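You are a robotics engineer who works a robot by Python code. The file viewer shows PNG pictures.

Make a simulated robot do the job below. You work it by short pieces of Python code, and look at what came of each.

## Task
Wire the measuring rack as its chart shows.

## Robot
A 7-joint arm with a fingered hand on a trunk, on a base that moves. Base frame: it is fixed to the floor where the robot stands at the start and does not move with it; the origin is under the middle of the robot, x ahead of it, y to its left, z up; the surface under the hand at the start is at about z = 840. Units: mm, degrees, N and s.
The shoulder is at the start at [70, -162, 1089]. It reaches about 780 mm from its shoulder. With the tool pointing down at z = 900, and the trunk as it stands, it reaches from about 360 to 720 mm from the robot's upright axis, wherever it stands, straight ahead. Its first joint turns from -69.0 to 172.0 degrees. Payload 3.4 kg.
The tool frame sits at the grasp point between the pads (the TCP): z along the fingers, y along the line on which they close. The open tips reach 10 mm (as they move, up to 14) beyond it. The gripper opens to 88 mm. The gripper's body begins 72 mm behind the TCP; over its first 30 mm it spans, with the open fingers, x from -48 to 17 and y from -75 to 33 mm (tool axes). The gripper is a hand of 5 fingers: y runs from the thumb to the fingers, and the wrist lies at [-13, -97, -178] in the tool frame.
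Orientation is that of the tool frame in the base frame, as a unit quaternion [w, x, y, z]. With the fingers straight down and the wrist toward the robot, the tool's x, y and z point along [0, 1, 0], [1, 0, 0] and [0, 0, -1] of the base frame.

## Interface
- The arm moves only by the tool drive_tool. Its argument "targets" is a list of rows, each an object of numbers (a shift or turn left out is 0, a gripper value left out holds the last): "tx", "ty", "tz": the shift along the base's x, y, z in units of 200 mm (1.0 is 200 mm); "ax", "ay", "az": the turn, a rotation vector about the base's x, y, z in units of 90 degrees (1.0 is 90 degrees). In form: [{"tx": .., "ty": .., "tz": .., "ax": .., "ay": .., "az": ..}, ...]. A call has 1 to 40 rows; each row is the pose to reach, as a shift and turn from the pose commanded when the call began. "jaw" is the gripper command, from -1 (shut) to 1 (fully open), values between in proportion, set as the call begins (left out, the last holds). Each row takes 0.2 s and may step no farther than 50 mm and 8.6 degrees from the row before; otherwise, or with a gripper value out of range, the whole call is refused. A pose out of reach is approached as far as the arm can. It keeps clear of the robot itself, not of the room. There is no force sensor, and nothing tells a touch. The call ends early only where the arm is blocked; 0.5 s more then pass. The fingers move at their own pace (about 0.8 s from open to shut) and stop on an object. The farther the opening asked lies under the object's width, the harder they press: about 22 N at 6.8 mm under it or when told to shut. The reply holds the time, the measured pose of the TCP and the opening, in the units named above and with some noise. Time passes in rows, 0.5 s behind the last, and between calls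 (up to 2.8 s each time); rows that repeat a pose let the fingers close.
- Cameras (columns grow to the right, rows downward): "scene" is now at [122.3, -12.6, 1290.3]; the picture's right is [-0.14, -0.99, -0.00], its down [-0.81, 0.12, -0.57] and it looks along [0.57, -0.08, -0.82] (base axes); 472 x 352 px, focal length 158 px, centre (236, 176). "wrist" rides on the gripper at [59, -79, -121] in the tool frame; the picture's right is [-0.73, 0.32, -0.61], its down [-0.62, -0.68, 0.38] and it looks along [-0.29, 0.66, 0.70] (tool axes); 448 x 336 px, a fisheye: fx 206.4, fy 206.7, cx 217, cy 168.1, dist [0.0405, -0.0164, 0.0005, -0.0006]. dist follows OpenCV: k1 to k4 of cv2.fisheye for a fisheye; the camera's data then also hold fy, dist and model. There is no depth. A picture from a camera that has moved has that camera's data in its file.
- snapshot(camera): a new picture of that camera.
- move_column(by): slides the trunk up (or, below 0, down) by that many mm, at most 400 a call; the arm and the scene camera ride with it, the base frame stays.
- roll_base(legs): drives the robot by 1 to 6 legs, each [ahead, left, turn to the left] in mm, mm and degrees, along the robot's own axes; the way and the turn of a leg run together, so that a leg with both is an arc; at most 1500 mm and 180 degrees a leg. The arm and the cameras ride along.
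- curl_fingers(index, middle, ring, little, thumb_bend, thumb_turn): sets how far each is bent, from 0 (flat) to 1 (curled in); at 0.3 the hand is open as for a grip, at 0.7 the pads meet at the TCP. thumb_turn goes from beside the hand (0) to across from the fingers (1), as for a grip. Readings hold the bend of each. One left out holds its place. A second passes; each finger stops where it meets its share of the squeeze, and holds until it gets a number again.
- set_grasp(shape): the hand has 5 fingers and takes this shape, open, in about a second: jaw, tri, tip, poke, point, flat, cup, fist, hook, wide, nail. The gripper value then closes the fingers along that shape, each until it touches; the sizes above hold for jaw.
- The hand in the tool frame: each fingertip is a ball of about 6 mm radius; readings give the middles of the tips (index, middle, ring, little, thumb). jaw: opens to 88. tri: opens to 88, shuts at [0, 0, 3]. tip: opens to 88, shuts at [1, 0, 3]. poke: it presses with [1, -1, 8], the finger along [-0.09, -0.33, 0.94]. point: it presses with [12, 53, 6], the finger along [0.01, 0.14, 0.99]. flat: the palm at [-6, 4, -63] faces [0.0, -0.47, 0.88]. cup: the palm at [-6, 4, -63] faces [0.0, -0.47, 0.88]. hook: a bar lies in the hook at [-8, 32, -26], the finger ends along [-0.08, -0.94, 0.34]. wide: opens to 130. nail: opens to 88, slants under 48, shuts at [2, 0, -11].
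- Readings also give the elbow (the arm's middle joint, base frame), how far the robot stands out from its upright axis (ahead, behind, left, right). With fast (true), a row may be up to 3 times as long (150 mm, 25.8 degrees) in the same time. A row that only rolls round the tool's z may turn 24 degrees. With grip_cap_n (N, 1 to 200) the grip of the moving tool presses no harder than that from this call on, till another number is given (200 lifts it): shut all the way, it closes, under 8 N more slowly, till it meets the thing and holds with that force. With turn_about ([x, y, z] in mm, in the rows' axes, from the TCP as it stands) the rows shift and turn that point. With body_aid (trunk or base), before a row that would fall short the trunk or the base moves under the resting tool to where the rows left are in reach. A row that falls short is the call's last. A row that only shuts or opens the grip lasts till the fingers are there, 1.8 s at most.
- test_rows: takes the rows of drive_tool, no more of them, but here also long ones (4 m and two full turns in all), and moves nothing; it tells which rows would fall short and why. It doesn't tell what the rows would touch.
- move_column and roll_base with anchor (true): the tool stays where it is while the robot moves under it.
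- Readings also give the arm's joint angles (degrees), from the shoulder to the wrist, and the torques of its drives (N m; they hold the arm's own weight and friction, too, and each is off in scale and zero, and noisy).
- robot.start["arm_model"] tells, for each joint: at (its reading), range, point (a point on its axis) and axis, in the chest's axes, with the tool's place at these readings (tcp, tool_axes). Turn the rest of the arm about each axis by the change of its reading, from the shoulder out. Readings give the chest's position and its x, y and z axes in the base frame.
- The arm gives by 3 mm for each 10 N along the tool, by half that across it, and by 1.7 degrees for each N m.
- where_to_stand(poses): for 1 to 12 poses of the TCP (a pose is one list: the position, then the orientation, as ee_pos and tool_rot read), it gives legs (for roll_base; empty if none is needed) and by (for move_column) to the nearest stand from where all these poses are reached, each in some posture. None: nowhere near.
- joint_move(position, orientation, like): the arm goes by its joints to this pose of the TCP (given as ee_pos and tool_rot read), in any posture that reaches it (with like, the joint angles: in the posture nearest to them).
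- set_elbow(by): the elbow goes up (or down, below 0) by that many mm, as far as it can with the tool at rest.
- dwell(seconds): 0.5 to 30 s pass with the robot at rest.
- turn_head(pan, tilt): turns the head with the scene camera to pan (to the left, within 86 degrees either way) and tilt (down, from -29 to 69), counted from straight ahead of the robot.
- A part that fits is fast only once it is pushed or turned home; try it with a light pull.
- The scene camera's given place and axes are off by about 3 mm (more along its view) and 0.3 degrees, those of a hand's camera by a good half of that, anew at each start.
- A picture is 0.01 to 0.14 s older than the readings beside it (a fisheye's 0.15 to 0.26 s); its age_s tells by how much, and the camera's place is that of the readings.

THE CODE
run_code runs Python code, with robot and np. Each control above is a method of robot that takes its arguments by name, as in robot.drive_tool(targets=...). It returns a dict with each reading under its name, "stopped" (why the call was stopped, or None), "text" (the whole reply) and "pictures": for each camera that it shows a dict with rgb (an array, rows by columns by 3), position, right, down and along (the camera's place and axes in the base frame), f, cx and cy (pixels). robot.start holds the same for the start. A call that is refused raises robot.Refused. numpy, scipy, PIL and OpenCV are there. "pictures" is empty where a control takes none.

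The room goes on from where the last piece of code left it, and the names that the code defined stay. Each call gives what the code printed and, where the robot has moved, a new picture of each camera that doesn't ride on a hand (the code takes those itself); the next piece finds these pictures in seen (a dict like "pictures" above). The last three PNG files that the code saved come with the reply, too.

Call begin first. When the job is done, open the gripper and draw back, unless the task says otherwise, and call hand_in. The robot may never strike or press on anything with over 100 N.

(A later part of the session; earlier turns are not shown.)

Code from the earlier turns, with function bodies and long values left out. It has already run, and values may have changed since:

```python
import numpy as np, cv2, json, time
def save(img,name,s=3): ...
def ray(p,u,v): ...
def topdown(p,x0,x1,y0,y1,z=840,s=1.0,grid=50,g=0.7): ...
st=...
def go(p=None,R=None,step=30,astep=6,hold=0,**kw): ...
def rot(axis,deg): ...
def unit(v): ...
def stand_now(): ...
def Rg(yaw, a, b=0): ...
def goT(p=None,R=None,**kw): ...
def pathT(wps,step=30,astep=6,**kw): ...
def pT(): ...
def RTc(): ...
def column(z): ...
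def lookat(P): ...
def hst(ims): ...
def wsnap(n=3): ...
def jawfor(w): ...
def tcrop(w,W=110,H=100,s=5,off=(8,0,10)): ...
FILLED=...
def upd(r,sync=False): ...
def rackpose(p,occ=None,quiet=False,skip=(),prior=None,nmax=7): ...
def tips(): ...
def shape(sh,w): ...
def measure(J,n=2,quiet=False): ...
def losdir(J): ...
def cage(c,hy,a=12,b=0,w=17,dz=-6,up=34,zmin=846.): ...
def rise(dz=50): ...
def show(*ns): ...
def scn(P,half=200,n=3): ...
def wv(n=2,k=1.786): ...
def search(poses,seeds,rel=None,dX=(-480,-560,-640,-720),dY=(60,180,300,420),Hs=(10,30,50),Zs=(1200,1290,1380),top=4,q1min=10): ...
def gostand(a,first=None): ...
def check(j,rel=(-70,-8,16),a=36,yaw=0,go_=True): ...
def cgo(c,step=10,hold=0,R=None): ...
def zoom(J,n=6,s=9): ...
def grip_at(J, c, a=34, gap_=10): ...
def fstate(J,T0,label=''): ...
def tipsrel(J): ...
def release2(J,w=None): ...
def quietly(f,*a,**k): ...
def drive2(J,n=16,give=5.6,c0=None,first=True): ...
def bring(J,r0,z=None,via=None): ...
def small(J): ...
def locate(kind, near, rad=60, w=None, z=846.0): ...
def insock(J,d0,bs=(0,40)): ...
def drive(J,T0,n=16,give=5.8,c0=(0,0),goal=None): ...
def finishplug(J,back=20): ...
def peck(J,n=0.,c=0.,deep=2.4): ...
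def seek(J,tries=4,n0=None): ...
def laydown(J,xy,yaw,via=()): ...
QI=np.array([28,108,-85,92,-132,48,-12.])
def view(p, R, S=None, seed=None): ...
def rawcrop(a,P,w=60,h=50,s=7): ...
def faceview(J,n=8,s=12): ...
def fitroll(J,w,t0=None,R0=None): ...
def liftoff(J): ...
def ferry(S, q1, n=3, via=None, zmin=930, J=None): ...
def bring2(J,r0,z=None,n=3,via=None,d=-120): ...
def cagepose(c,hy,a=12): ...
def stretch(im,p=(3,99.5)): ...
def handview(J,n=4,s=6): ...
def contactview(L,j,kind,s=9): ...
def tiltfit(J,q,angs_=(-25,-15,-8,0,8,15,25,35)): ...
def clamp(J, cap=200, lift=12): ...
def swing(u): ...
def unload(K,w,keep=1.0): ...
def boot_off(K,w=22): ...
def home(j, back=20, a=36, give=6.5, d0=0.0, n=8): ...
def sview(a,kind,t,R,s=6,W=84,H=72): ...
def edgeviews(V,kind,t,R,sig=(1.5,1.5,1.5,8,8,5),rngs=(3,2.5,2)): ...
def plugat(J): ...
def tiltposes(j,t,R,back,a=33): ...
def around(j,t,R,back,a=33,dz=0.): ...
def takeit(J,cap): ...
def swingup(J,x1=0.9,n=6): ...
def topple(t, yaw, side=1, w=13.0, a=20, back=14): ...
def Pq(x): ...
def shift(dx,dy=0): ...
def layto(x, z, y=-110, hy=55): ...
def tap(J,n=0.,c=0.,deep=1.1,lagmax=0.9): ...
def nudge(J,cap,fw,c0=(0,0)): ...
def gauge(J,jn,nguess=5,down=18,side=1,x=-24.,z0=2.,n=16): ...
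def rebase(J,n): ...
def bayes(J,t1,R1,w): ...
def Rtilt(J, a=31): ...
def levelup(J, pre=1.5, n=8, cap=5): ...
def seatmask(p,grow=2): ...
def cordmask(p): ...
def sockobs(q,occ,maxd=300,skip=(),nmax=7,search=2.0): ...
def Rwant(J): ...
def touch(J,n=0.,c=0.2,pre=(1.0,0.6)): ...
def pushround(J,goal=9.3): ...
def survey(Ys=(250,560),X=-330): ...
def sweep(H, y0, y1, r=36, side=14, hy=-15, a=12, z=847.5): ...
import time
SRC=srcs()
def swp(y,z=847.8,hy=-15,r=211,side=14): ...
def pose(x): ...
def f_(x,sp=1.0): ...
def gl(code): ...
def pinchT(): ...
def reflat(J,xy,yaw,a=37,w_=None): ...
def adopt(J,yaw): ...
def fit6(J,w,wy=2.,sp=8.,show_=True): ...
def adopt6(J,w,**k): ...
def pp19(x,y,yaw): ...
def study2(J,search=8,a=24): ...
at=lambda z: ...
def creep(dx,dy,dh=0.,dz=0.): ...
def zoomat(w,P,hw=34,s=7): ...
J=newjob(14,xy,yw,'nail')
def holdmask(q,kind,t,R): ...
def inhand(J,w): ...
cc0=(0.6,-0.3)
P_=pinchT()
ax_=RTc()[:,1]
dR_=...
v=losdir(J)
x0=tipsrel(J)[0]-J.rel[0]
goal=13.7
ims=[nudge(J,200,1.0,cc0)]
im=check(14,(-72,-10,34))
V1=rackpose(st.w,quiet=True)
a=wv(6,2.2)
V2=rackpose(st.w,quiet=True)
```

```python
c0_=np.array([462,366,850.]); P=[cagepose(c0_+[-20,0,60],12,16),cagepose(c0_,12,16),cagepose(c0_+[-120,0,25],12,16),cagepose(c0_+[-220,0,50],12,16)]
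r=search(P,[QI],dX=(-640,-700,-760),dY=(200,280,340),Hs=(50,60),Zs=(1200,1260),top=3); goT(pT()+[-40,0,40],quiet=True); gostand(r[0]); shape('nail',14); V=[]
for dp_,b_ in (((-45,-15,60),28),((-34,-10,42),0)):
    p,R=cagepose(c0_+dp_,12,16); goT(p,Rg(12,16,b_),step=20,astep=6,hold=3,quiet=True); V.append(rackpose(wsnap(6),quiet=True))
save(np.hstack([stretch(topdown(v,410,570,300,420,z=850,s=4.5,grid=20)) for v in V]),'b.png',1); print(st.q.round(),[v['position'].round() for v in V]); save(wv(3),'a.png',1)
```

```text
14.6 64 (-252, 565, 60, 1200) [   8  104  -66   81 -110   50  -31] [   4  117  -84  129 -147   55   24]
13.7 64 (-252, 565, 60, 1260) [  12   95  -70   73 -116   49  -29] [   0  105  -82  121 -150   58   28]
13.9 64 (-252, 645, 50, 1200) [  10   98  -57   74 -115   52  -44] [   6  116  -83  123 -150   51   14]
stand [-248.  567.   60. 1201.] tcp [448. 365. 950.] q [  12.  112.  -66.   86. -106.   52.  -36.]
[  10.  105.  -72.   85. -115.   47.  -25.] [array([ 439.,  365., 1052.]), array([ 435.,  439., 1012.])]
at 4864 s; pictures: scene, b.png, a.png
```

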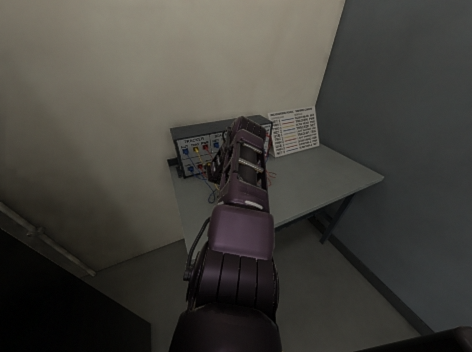

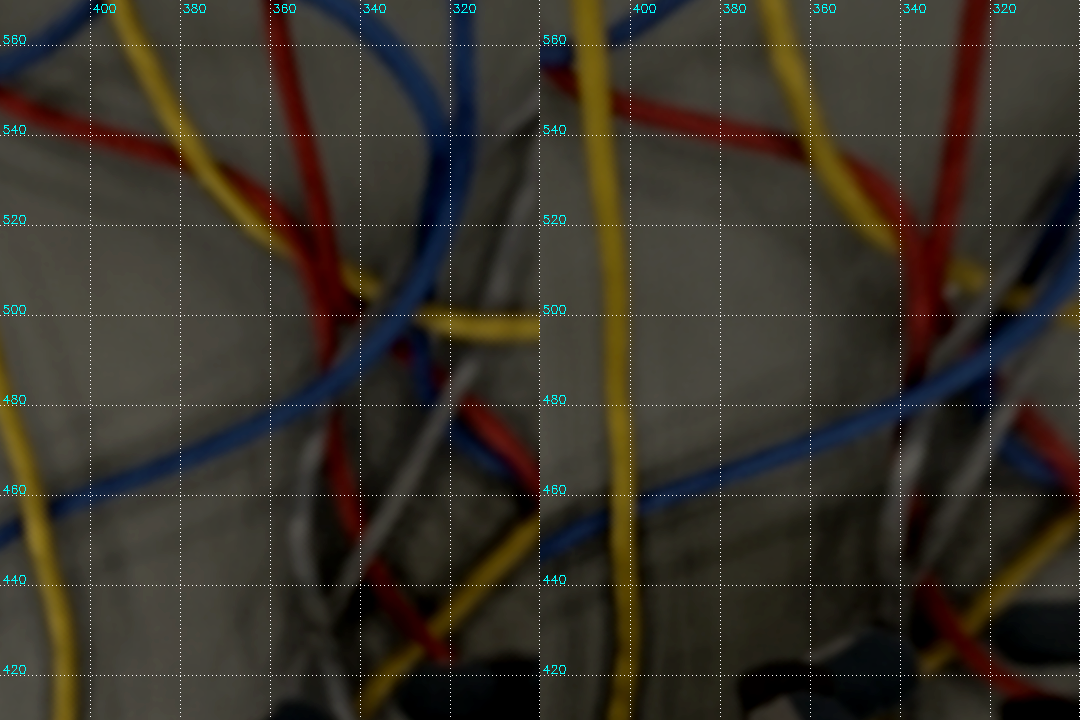

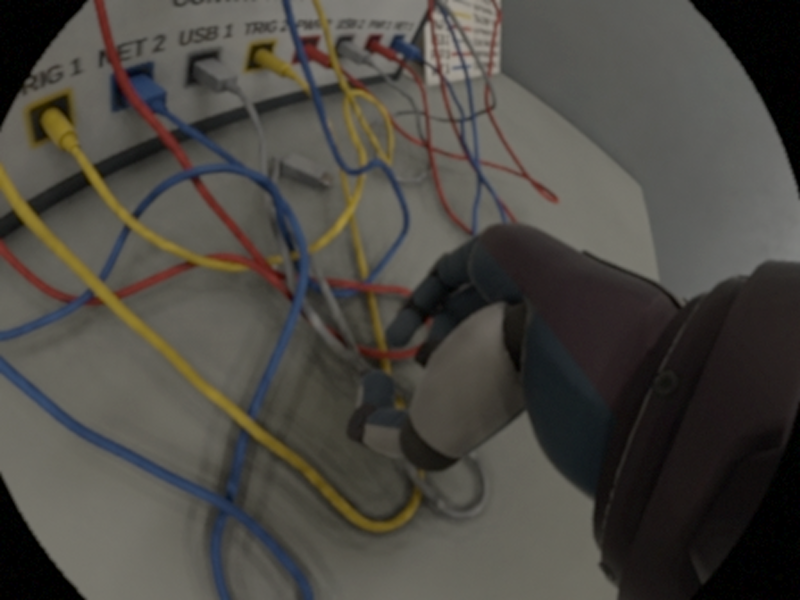

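```python
def tri_td(V,xys,z=850):
    A=np.zeros((3,3)); b=np.zeros(3)
    for v,xy in zip(V,xys):
        d=unit(np.r_[xy,z]-v['position']); M_=np.eye(3)-np.outer(d,d); A+=M_; b+=M_@v['position']
    return np.linalg.solve(A,b)
c_=tri_td(V,[(452,352.6),(452,341.8)]); print(c_.round(1),tri_td(V,[(465,351.5),(466,338)]).round(1),tri_td(V,[(455,334),(456,329.5)]).round(1))
ims=cage(c_,3,a=16,w=14,dz=-1.0,up=30); save(hst([stretch(i) for i in ims]),'a.png',1)
```

```text
[450.3 353.8 869.9] [461.7 353.1 874.1] [454.6 335.3 858.7]
ix [4.2, 2.3, -12.1] th [2.8, -3.2, -12.9] d 5.7 w 0.0 [-0.1 -0.  -1.2]
at 4870 s; pictures: scene, a.png
```

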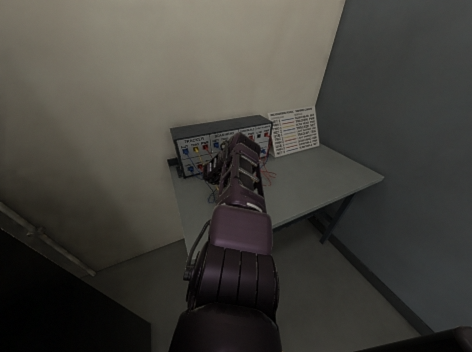

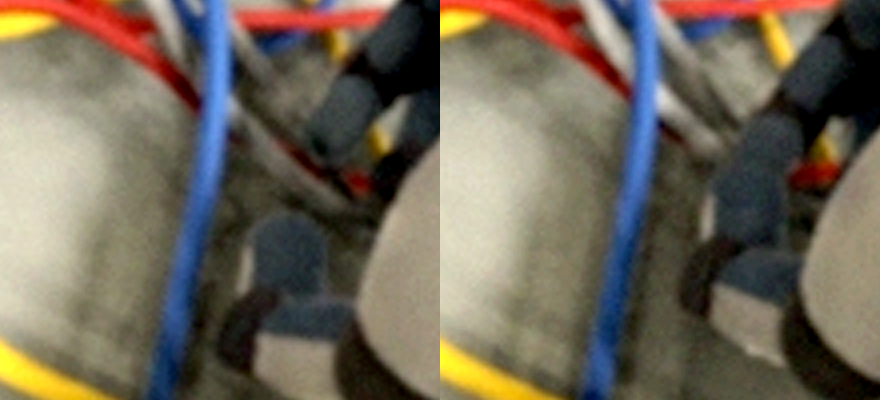

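```python
p0_=pT(); goT(p0_+[0,0,12],step=4,hold=2,quiet=True,free=False); i0=stretch(tcrop(wsnap(3),s=4)); print(tips())
save(i0,'a.png',1); print([v['off'].round(1) for v in V],[len(v['ob']) for v in V])
```

```text
ix [4.2, 2.3, -12.1] th [2.8, -3.2, -12.9] d 5.7 w 0.0
[array([-0.4,  1. , -0.2]), array([-0.4,  0.5, -1.1])] [0, 1]
at 4871 s; pictures: scene, a.png
```

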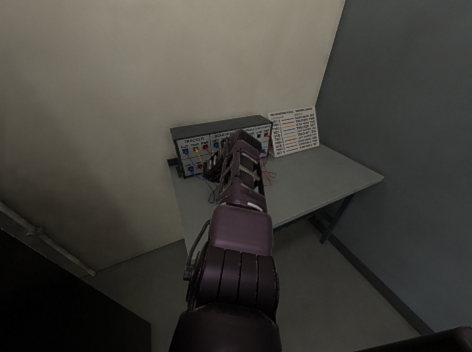

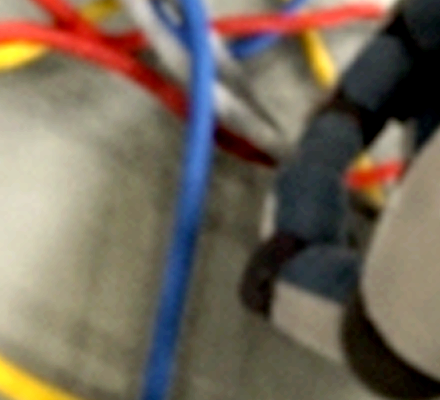

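```python
def wcrop(y0=20,y1=260,x0=40,x1=300,s=2.2,n=3):
    w=wsnap(n); st.w=w; c=w['rgb'][y0:y1,x0:x1].astype(float); lo,hi=np.percentile(c,[0.5,99.7]); return cv2.resize((np.clip((c-lo)/(hi-lo),0,1)**0.8*255).astype(np.uint8),None,fx=s,fy=s,interpolation=cv2.INTER_CUBIC)
p0_=pT(); ims=[]
for dp_ in ((-30,0,5),(-60,0,12)):
    goT(p0_+dp_,step=6,hold=2,quiet=True,free=False); ims.append(wcrop())
save(np.hstack(ims),'a.png',1); print(tips())
```

```text
ix [4.2, 2.3, -12.1] th [2.8, -3.2, -12.9] d 5.7 w 0.0
at 4875 s; pictures: scene, a.png
```

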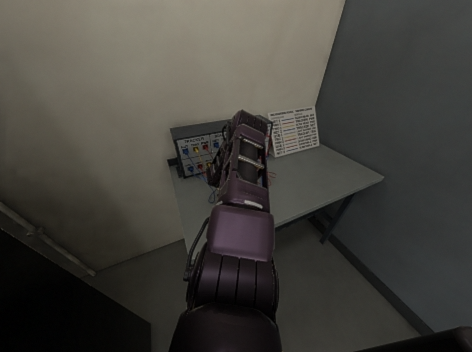

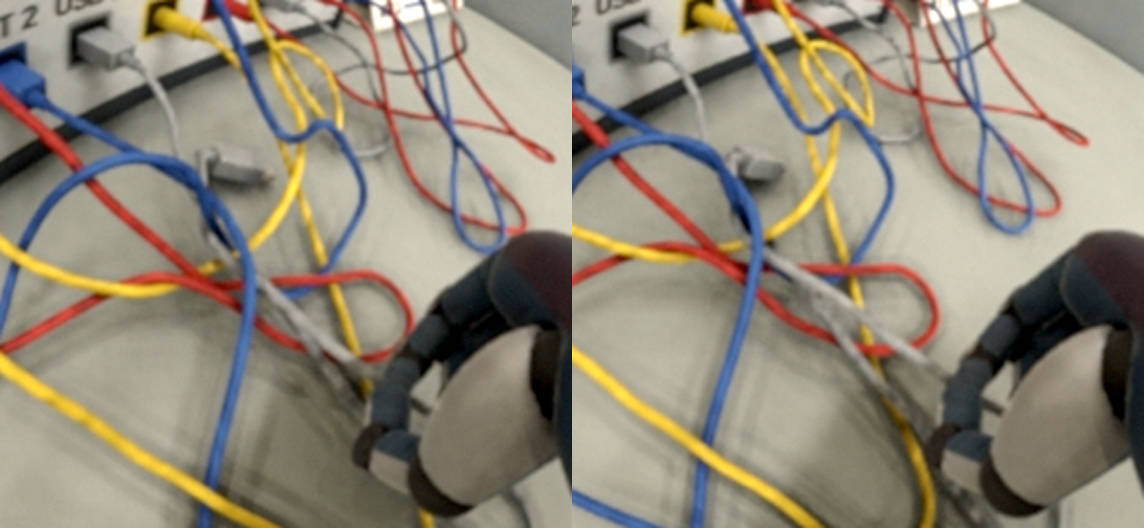

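```python
ims=[]
for dp_ in ((-90,0,22),(-120,0,32)):
    goT(p0_+dp_,step=6,hold=2,quiet=True,free=False); ims.append(wcrop(0,240,50,310))
save(np.hstack(ims),'a.png',1); print(tips(),st.q.round())
```

```text
ix [4.2, 2.3, -12.1] th [2.8, -3.2, -12.9] d 5.7 w 0.0 [  11.  116.  -78.  110. -120.   52.   -1.]
at 4880 s; pictures: scene, a.png
```

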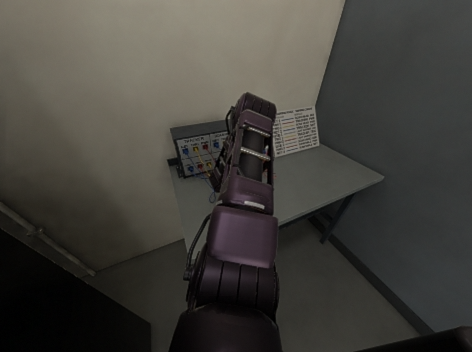

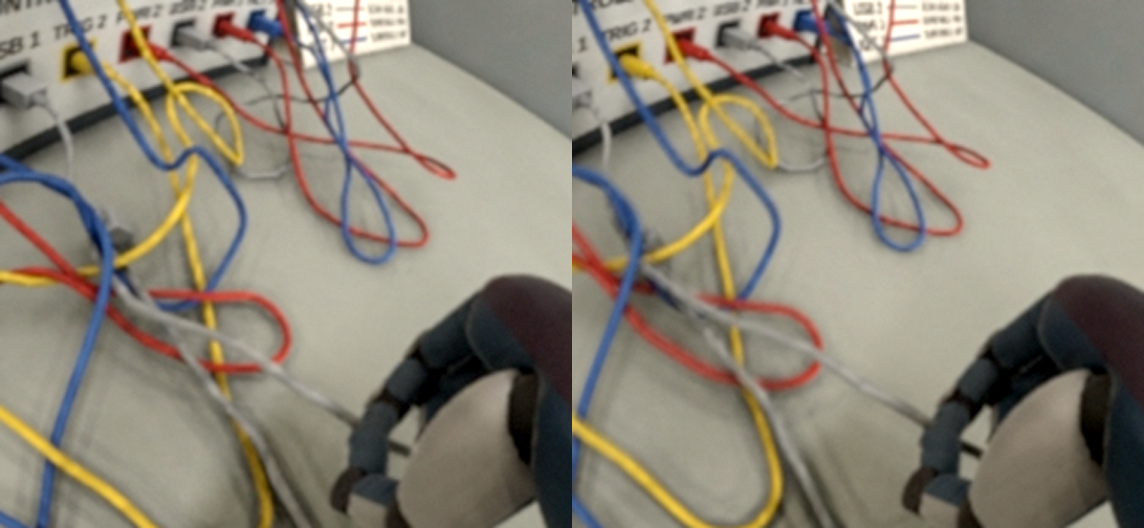

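```python
ims=[]
for dp_ in ((-135,0,62),(-150,0,95)):
    goT(p0_+dp_,step=6,hold=2,quiet=True,free=False); ims.append(wcrop(20,260,30,290))
save(np.hstack(ims),'a.png',1); print(tips(),st.q.round()); lookat((450,340,880)); save(scn((470,340,880),140),'b.png',1)
```

```text
ix [4.2, 2.3, -12.1] th [2.8, -3.2, -12.9] d 5.7 w 0.0 [  12.  129.  -78.  122. -117.   52.   -2.]
at 4889 s; pictures: scene, a.png, b.png
```

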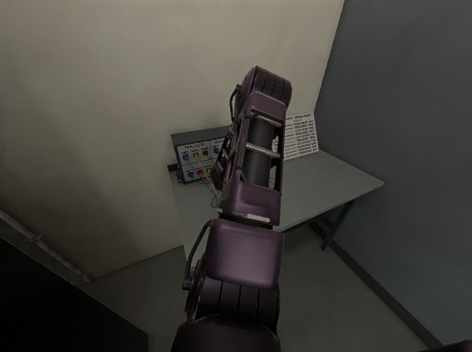

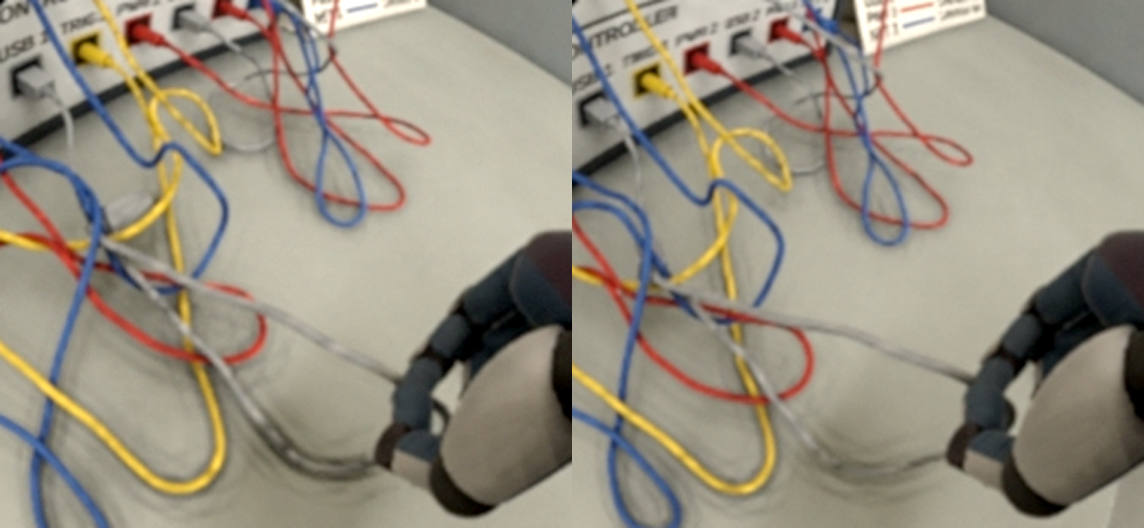

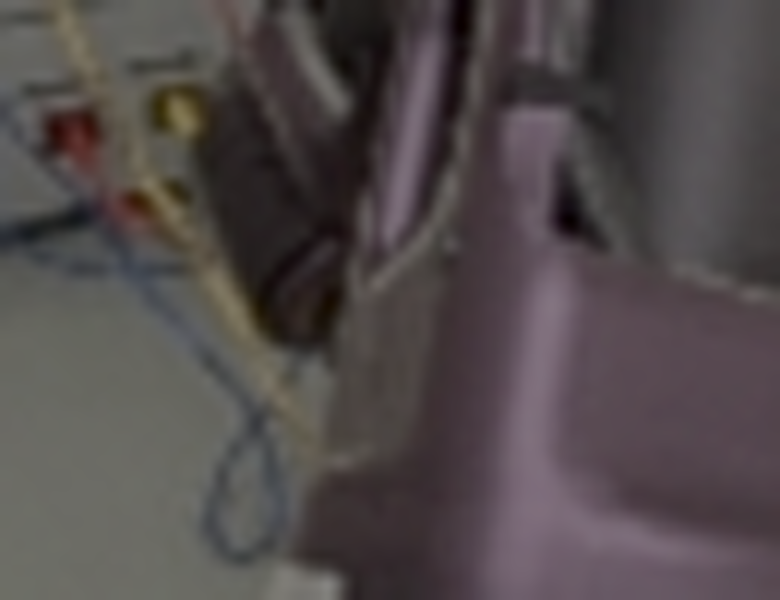

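```python
w=wsnap(8); save(zoomat(w,(510,335,875),42,9),'a.png',1); save(wv(3),'b.png',1); print(pinchT().round())
```

```text
[302. 354. 978.]
at 4889 s; pictures: a.png, b.png
```

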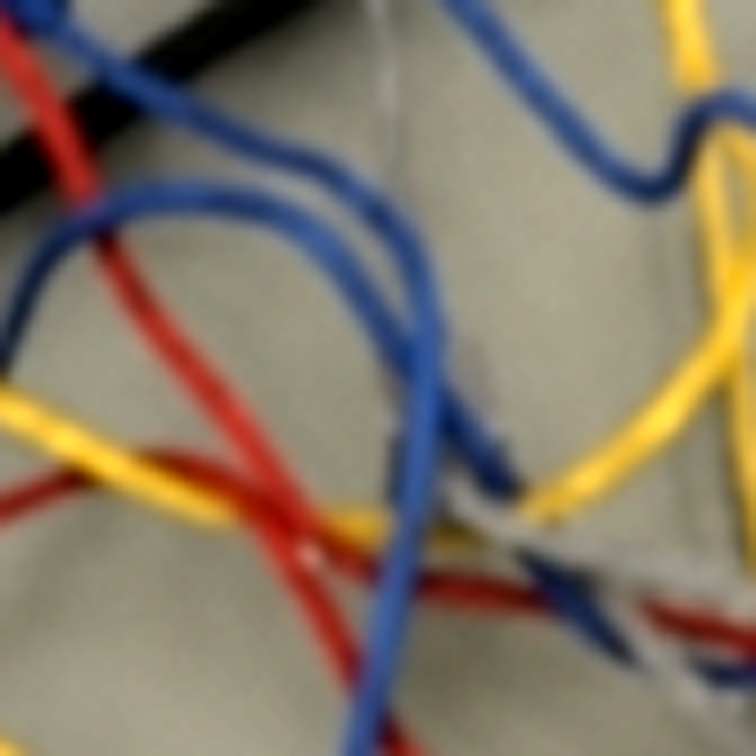

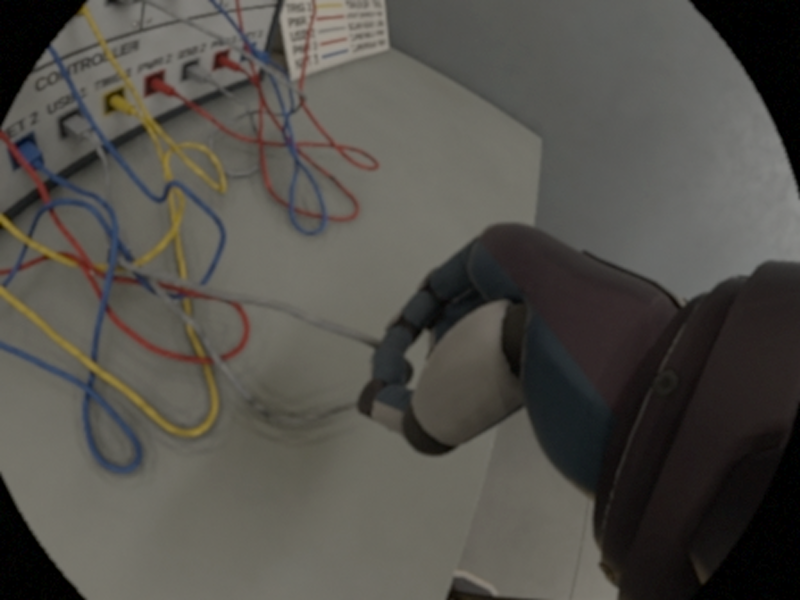

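```python
quietly(column,1290); ims=[]
for c_ in ((385,320,1062),(425,295,1100),(430,285,1135)):
    goT(cagepose(c_,8,16)[0],Rg(8,16),step=8,astep=3,hold=3,quiet=True,free=False); w=wsnap(5); ims.append(zoomat(w,(495,330,900),45,5))
save(np.hstack(ims),'a.png',1); save(wv(3),'b.png',1); print(tips(),st.q.round())
```

```text
ix [4.2, 2.3, -12.1] th [2.8, -3.2, -12.9] d 5.7 w 0.0 [ 14. 126. -77.  84. -89.  44. -52.]
at 4899 s; pictures: scene, a.png, b.png
```

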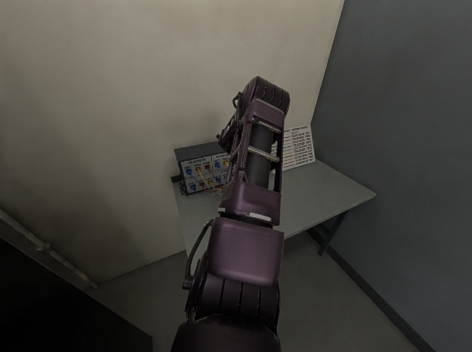

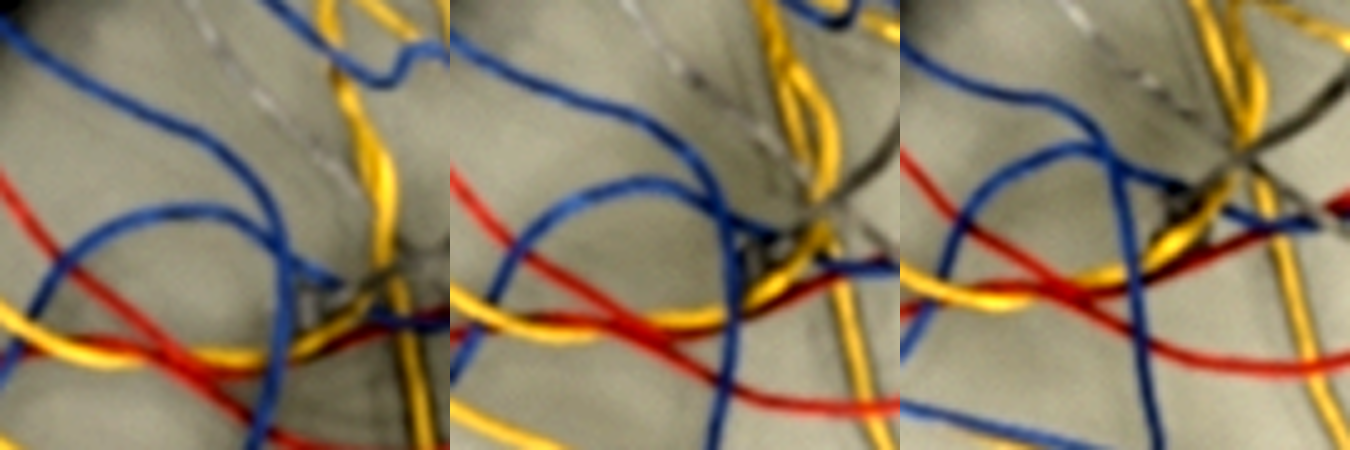

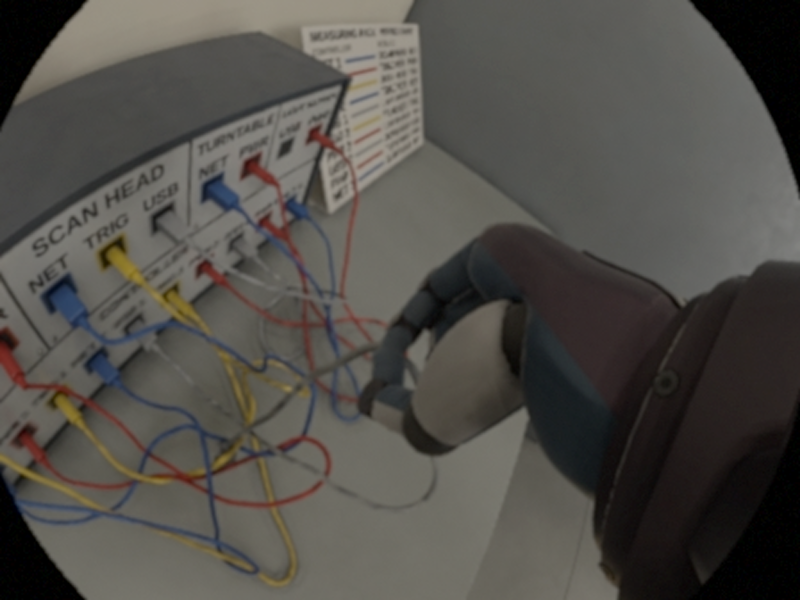

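```python
ims=[]
for k in range(2):
    quietly(column,stand_now()[3]+30); upd(robot.dwell(seconds=0.6),True); w=wsnap(6); ims.append(zoomat(w,(485,320,920),48,6))
save(np.hstack(ims),'a.png',1); save(wv(3),'b.png',1); print(tips(),pinchT().round())
```

```text
ix [4.2, 2.3, -12.1] th [2.8, -3.2, -12.9] d 5.7 w 0.0 [ 431.  284. 1196.]
at 4910 s; pictures: scene, a.png, b.png
```

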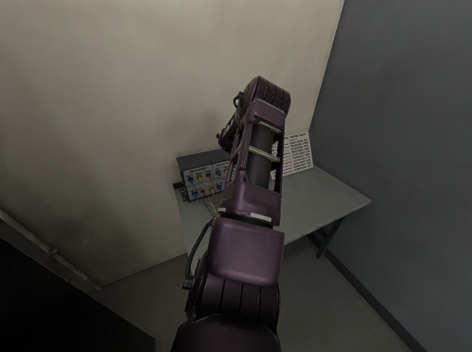

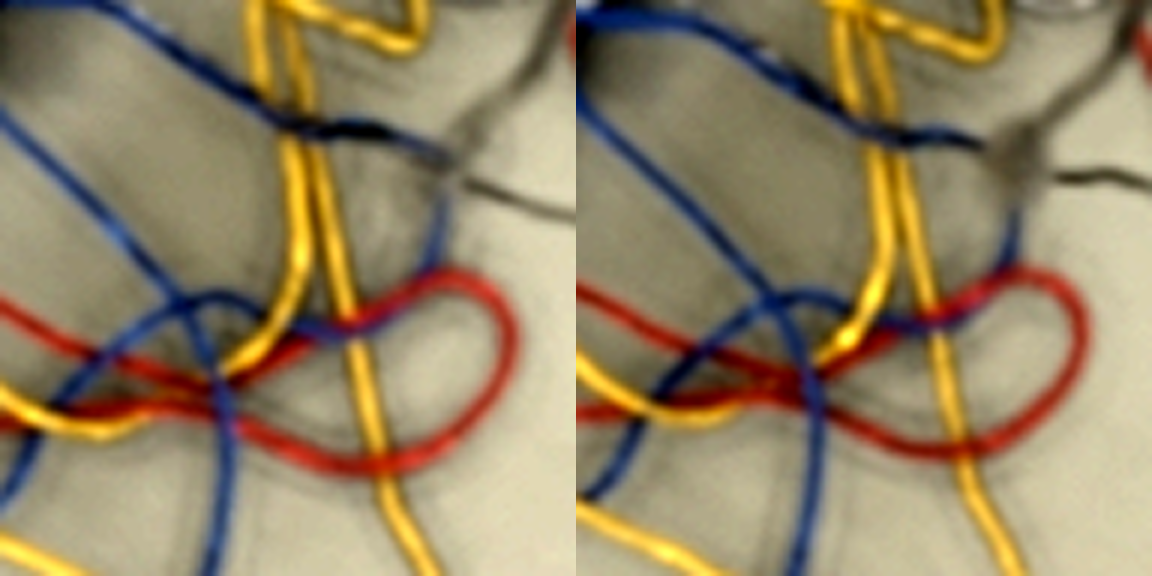

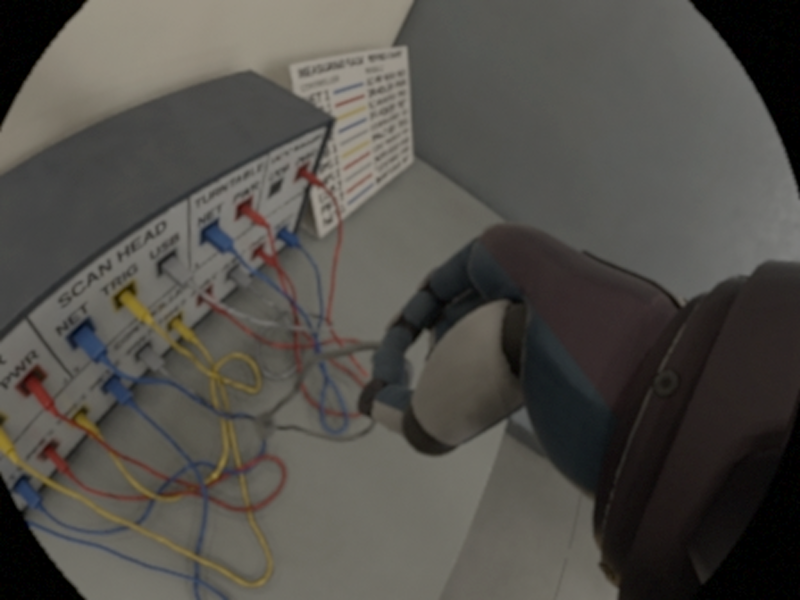

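```python
d_=unit(ray(st.w,265/1.786,425/1.786)); print([(st.w['position']+d_*k_).round() for k_ in (300,335,370)],pinchT().round())
p0_=pinchT(); R=Rg(8,16)
goT(cagepose((385,245,1180),8,16)[0],R,step=9,hold=1,quiet=True,free=False); quietly(column,stand_now()[3]-60); upd(robot.dwell(seconds=1.0),True); print(pinchT().round(),stand_now().round(),st.q.round())
save(wv(5),'b.png',1); save(scn((420,240,900),200),'a.png',1)
```

```text
[array([ 464.,  288., 1026.]), array([467., 279., 992.]), array([469., 270., 959.])] [ 431.  284. 1196.]
[ 386.  243. 1122.] [-247.  565.   60. 1290.] [ 18. 129. -89.  91. -95.  34. -46.]
at 4917 s; pictures: scene, b.png, a.png
```

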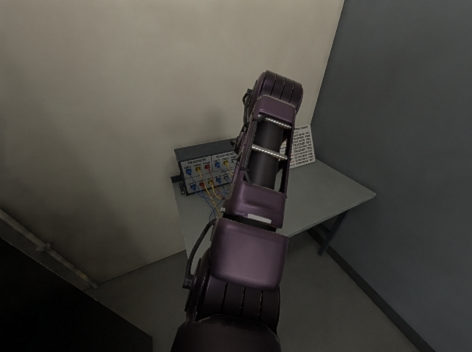

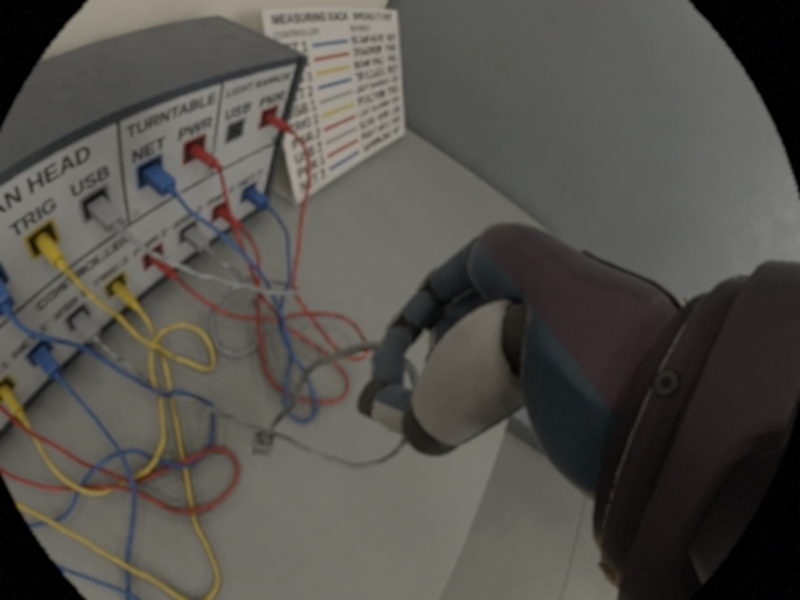

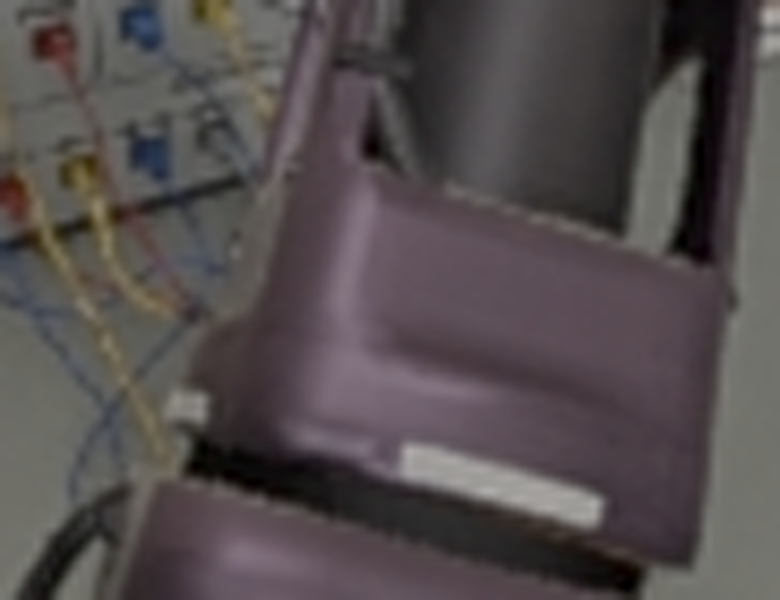

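```python
goT(cagepose((400,244,1105),8,16)[0],R,step=8,hold=1,quiet=True,free=False); creep(-110,-70,0,-30); ims=[]
for k,c_ in enumerate([(392,243,1085),(350,234,1066),(295,220,1020),(245,206,950),(215,196,885)]):
    goT(cagepose(c_,8,16)[0],R,step=11,hold=2 if k in (1,3,4) else 0,quiet=True,free=False)
    if k in (1,3,4): w=wsnap(4); ims.append(zoomat(w,(410,235,850),50,4))
save(np.hstack(ims),'a.png',1); save(wv(3),'b.png',1); print(tips(),pinchT().round(),st.q.round())
```

```text
None [-356.  495.   60. 1263.] [ 402.  245. 1093.] [  7. 110. -55.  57. -88.  57. -66.]
ix [4.2, 2.3, -12.1] th [2.8, -3.2, -12.9] d 5.7 w 0.0 [216. 196. 886.] [  12.  101. -100.   93. -142.   34.   15.]
at 4935 s; pictures: scene, a.png, b.png
```

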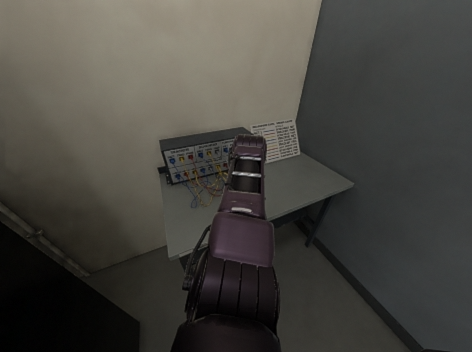

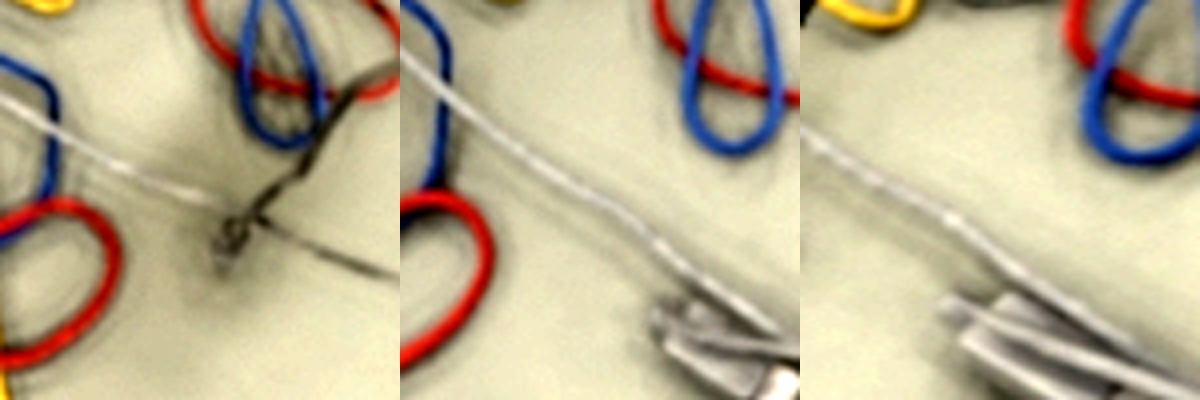

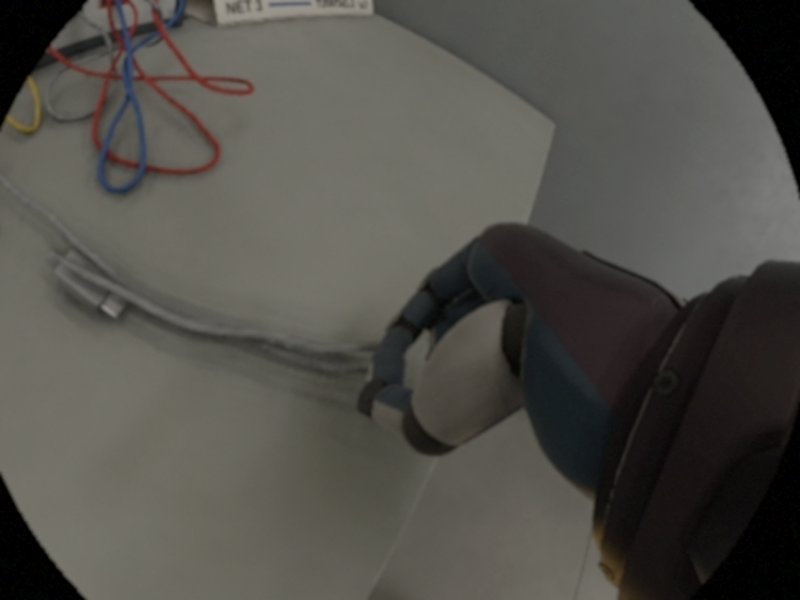

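```python
R=Rg(0,16); ims=[]
pathT([(cagepose(c_,0,16)[0],R) for c_ in [(250,210,975),(320,225,1055),(385,235,1110),(428,236,1125)]],step=11,astep=3,hold=4,quiet=True,free=False); w=wsnap(4); ims.append(zoomat(w,(460,230,870),50,4))
for k,c_ in enumerate([(420,238,1098),(378,246,1082),(325,260,1057),(266,276,1012),(215,290,940),(195,295,875)]):
    goT(cagepose(c_,0,16)[0],R,step=9,hold=2 if k in (2,3,5) else 0,quiet=True,free=False)
    if k in (2,3): w=wsnap(4); ims.append(zoomat(w,(440,235,850),50,4))
save(np.hstack(ims),'a.png',1); save(wv(3),'b.png',1); print(tips(),pinchT().round(),st.q.round())
```

```text
ix [4.1, 0.1, -12.0] th [0.4, -1.6, -12.5] d 4.1 w 0.0 [195. 295. 876.] [   1.   98.  -74.  103. -130.   55.   14.]
at 4961 s; pictures: scene, a.png, b.png
```

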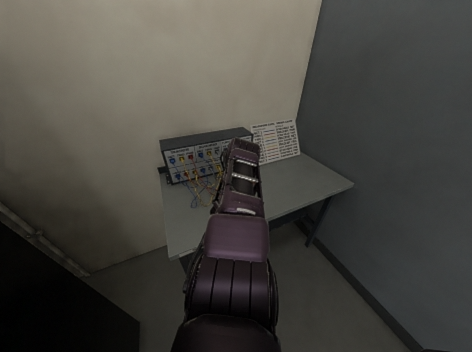

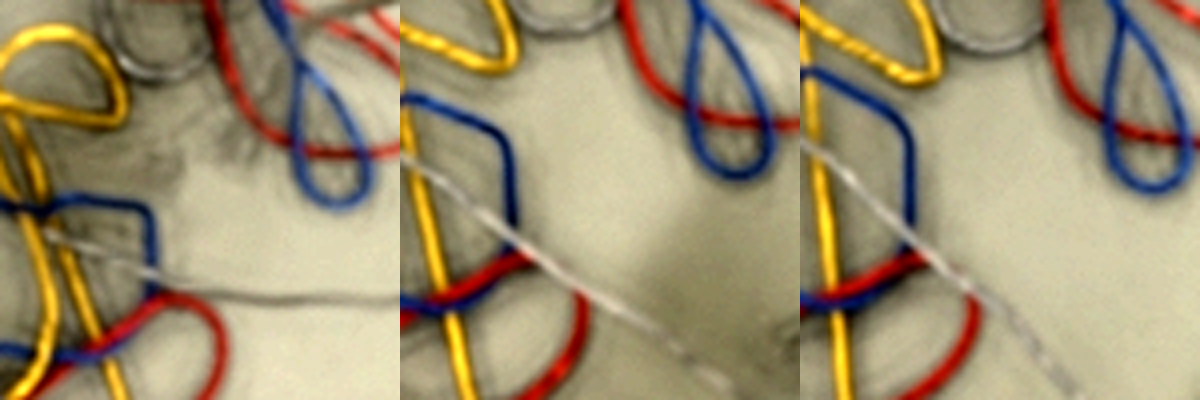

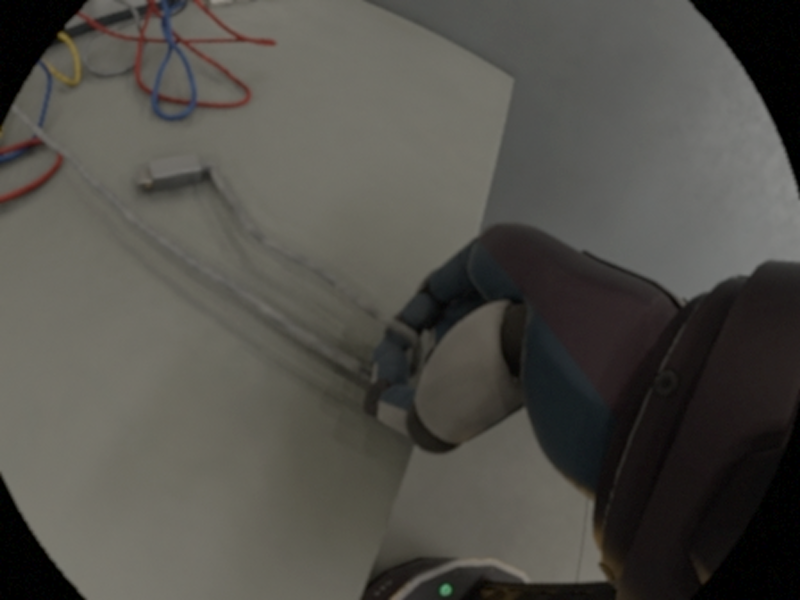

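```python
goT(cagepose((205,292,856),0,16)[0],R,step=6,hold=1,quiet=True,free=False); go(hold=5,jaw=jawfor(44),quiet=True,free=False); i0=wcrop(60,290,30,290,2)
goT(pT()+[5,-12,30],step=6,hold=2,quiet=True,free=False); i1=wcrop(60,290,30,290,2); save(np.hstack([i0,i1]),'a.png',1); print(tips())
```

```text
ix [0.1, 28.3, -11.2] th [0.8, -29.1, -11.1] d 57.4 w 43.9
at 4969 s; pictures: scene, a.png
```

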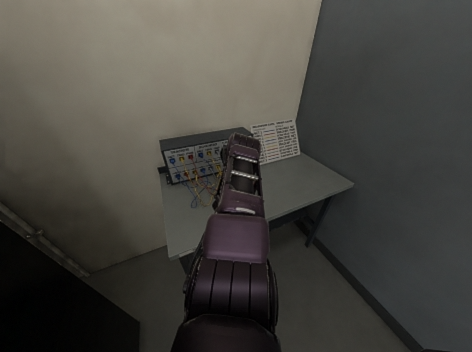

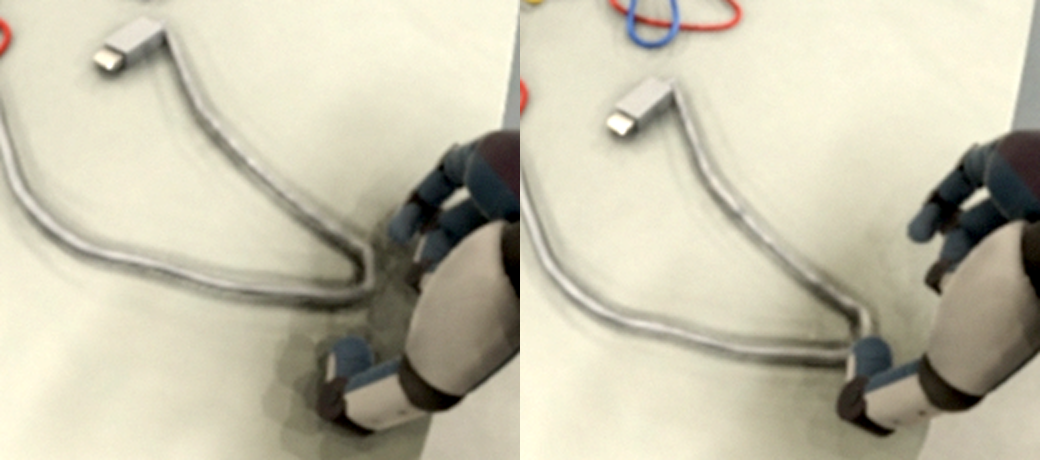

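```python
shape('nail',30); rise(30); goT([325,190,925],Rg(30,25),step=18,astep=6,hold=2,quiet=True); a=wv(5); save(a,'a.png',1); V1=rackpose(st.w,quiet=True); save(stretch(topdown(V1,190,500,140,380,z=848,s=3,grid=25)),'b.png',1); print(st.q.round())
```

```text
[  44.  106. -121.   75. -165.   17.    9.]
at 4974 s; pictures: scene, a.png, b.png
```

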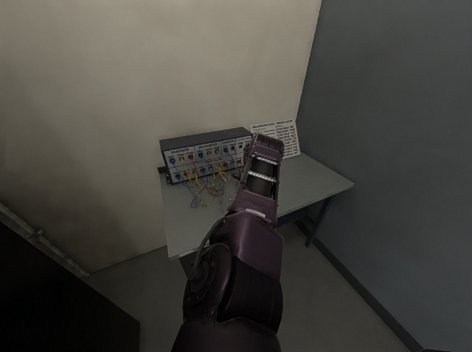

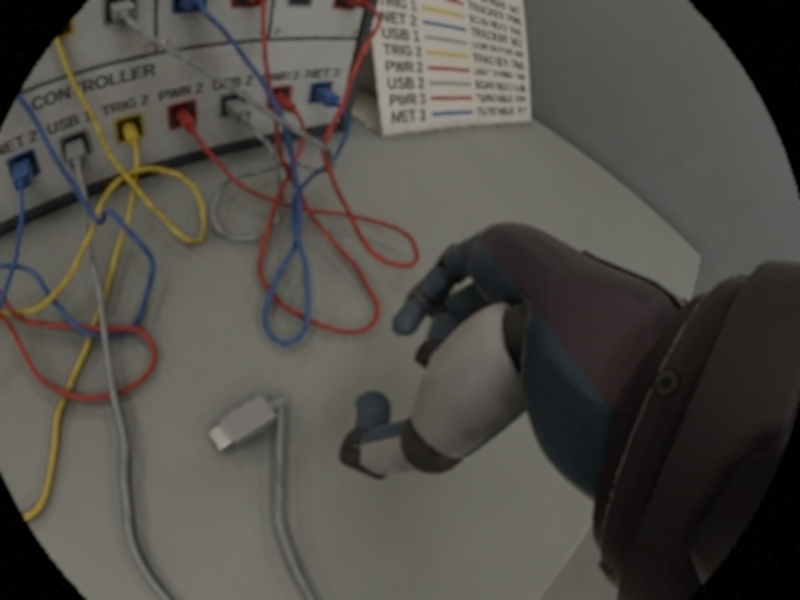

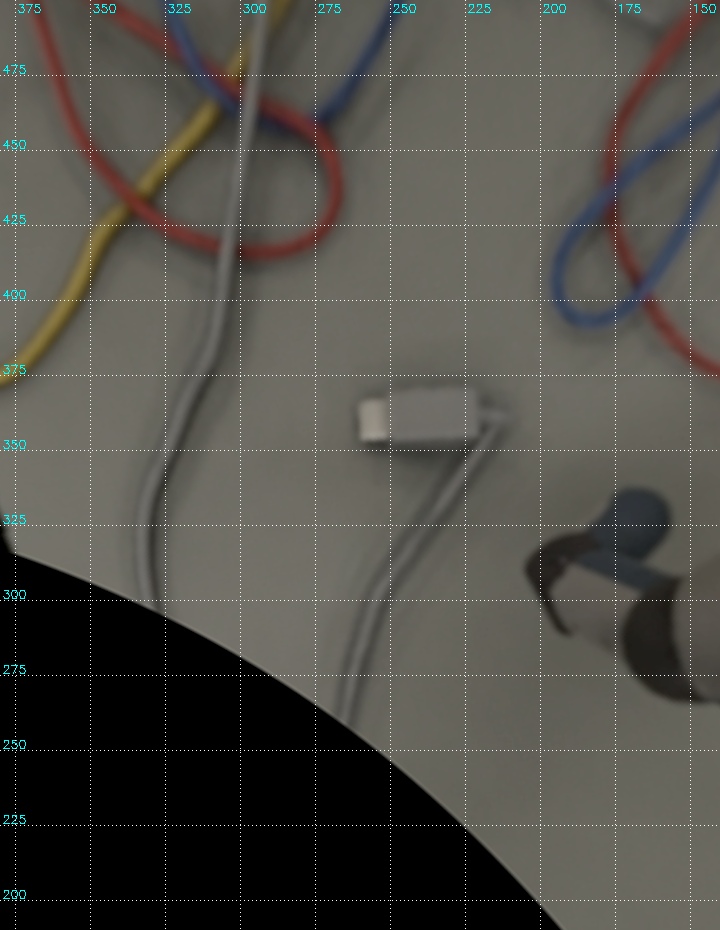

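```python
view(np.array([335,235,930.]),Rg(10,14),S=(-400,450,58,1210))
ims=sweep(np.array([360.,213]),93,25,r=34,side=14.5,hy=5,a=12,z=847.0); save(hst([stretch(i) for i in ims]),'a.png',1); shape('nail',30); a=wv(4); save(a,'b.png',1); save(stretch(topdown(rackpose(st.w,quiet=True),290,450,160,320,z=848,s=4,grid=20)),'c.png',1)
```

```text
Traceback (most recent call last):
  File "code675", line 2, in <module>
    ims=sweep(np.array([360.,213]),93,25,r=34,side=14.5,hy=5,a=12,z=847.0); save(hst([stretch(i) for i in ims]),'a.png',1); shape('nail',30); a=wv(4); save(a,'b.png',1); save(stretch(topdown(rackpose(st.w,quiet=True),290,450,160,320,z=848,s=4,grid=20)),'c.png',1)
Short: PRETEST would fall short: row 3, 4, 5, 6 (row 3: the arm is stretched; short by 4.0 mm and 0.0 degrees; the last pose is in reach with the trunk moved by -50.0 mm; with body_aid the robot looks for a place from which the rows are in reach)
at 4989 s; pictures: scene
```

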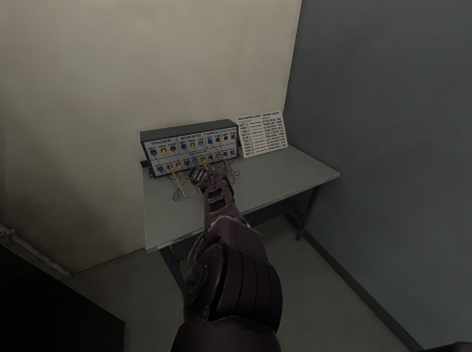

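```python
print(pT().round(),st.q.round()); goT(pT()+[-8,3,35],step=8,hold=1,quiet=True,free=False); creep(70,-10,0,-20)
a=wv(4); save(a,'b.png',1); save(stretch(topdown(rackpose(st.w,quiet=True),290,450,160,320,z=848,s=4,grid=20)),'c.png',1)
```

```text
[362. 253. 851.] [  35.   72.  -56.   30. -123.   66.  -64.]
None [-328.  435.   58. 1189.] [352. 256. 886.] [  27.   99.  -67.   81. -113.   70.  -34.]
at 4995 s; pictures: scene, b.png, c.png
```

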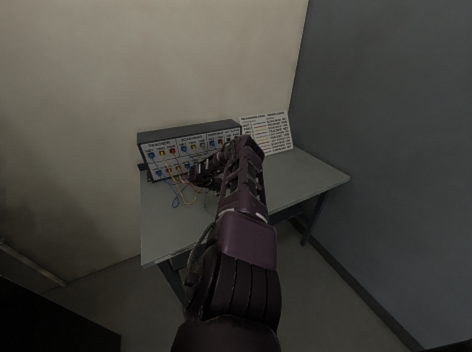

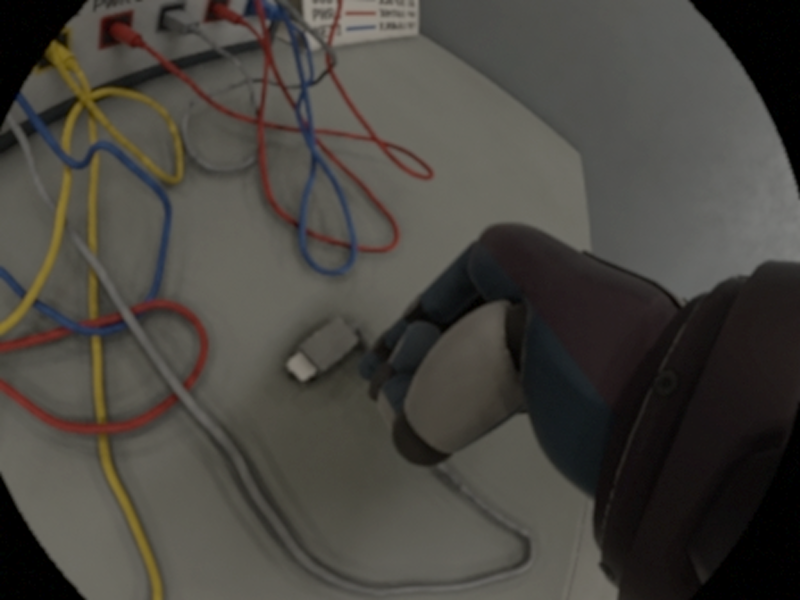

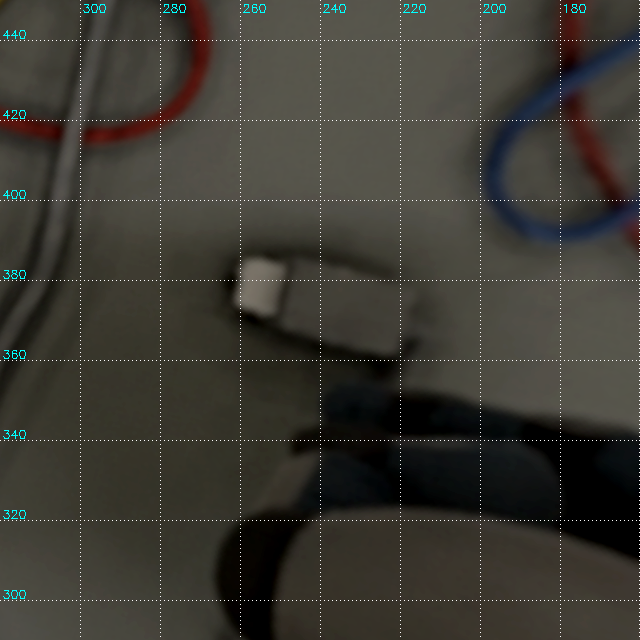

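```python
ims=sweep(np.array([370.,211]),79,15,r=43,side=11.5,hy=5,a=12,z=846.8); save(hst([stretch(i) for i in ims]),'a.png',1); shape('nail',30); goT([345,205,905],Rg(20,28),step=14,astep=5,hold=2,quiet=True); a=wv(4); save(a,'b.png',1); save(stretch(topdown(rackpose(st.w,quiet=True),290,450,160,320,z=848,s=4,grid=20)),'c.png',1)
```

```text
at 5009 s; pictures: scene, a.png, b.png, c.png
```

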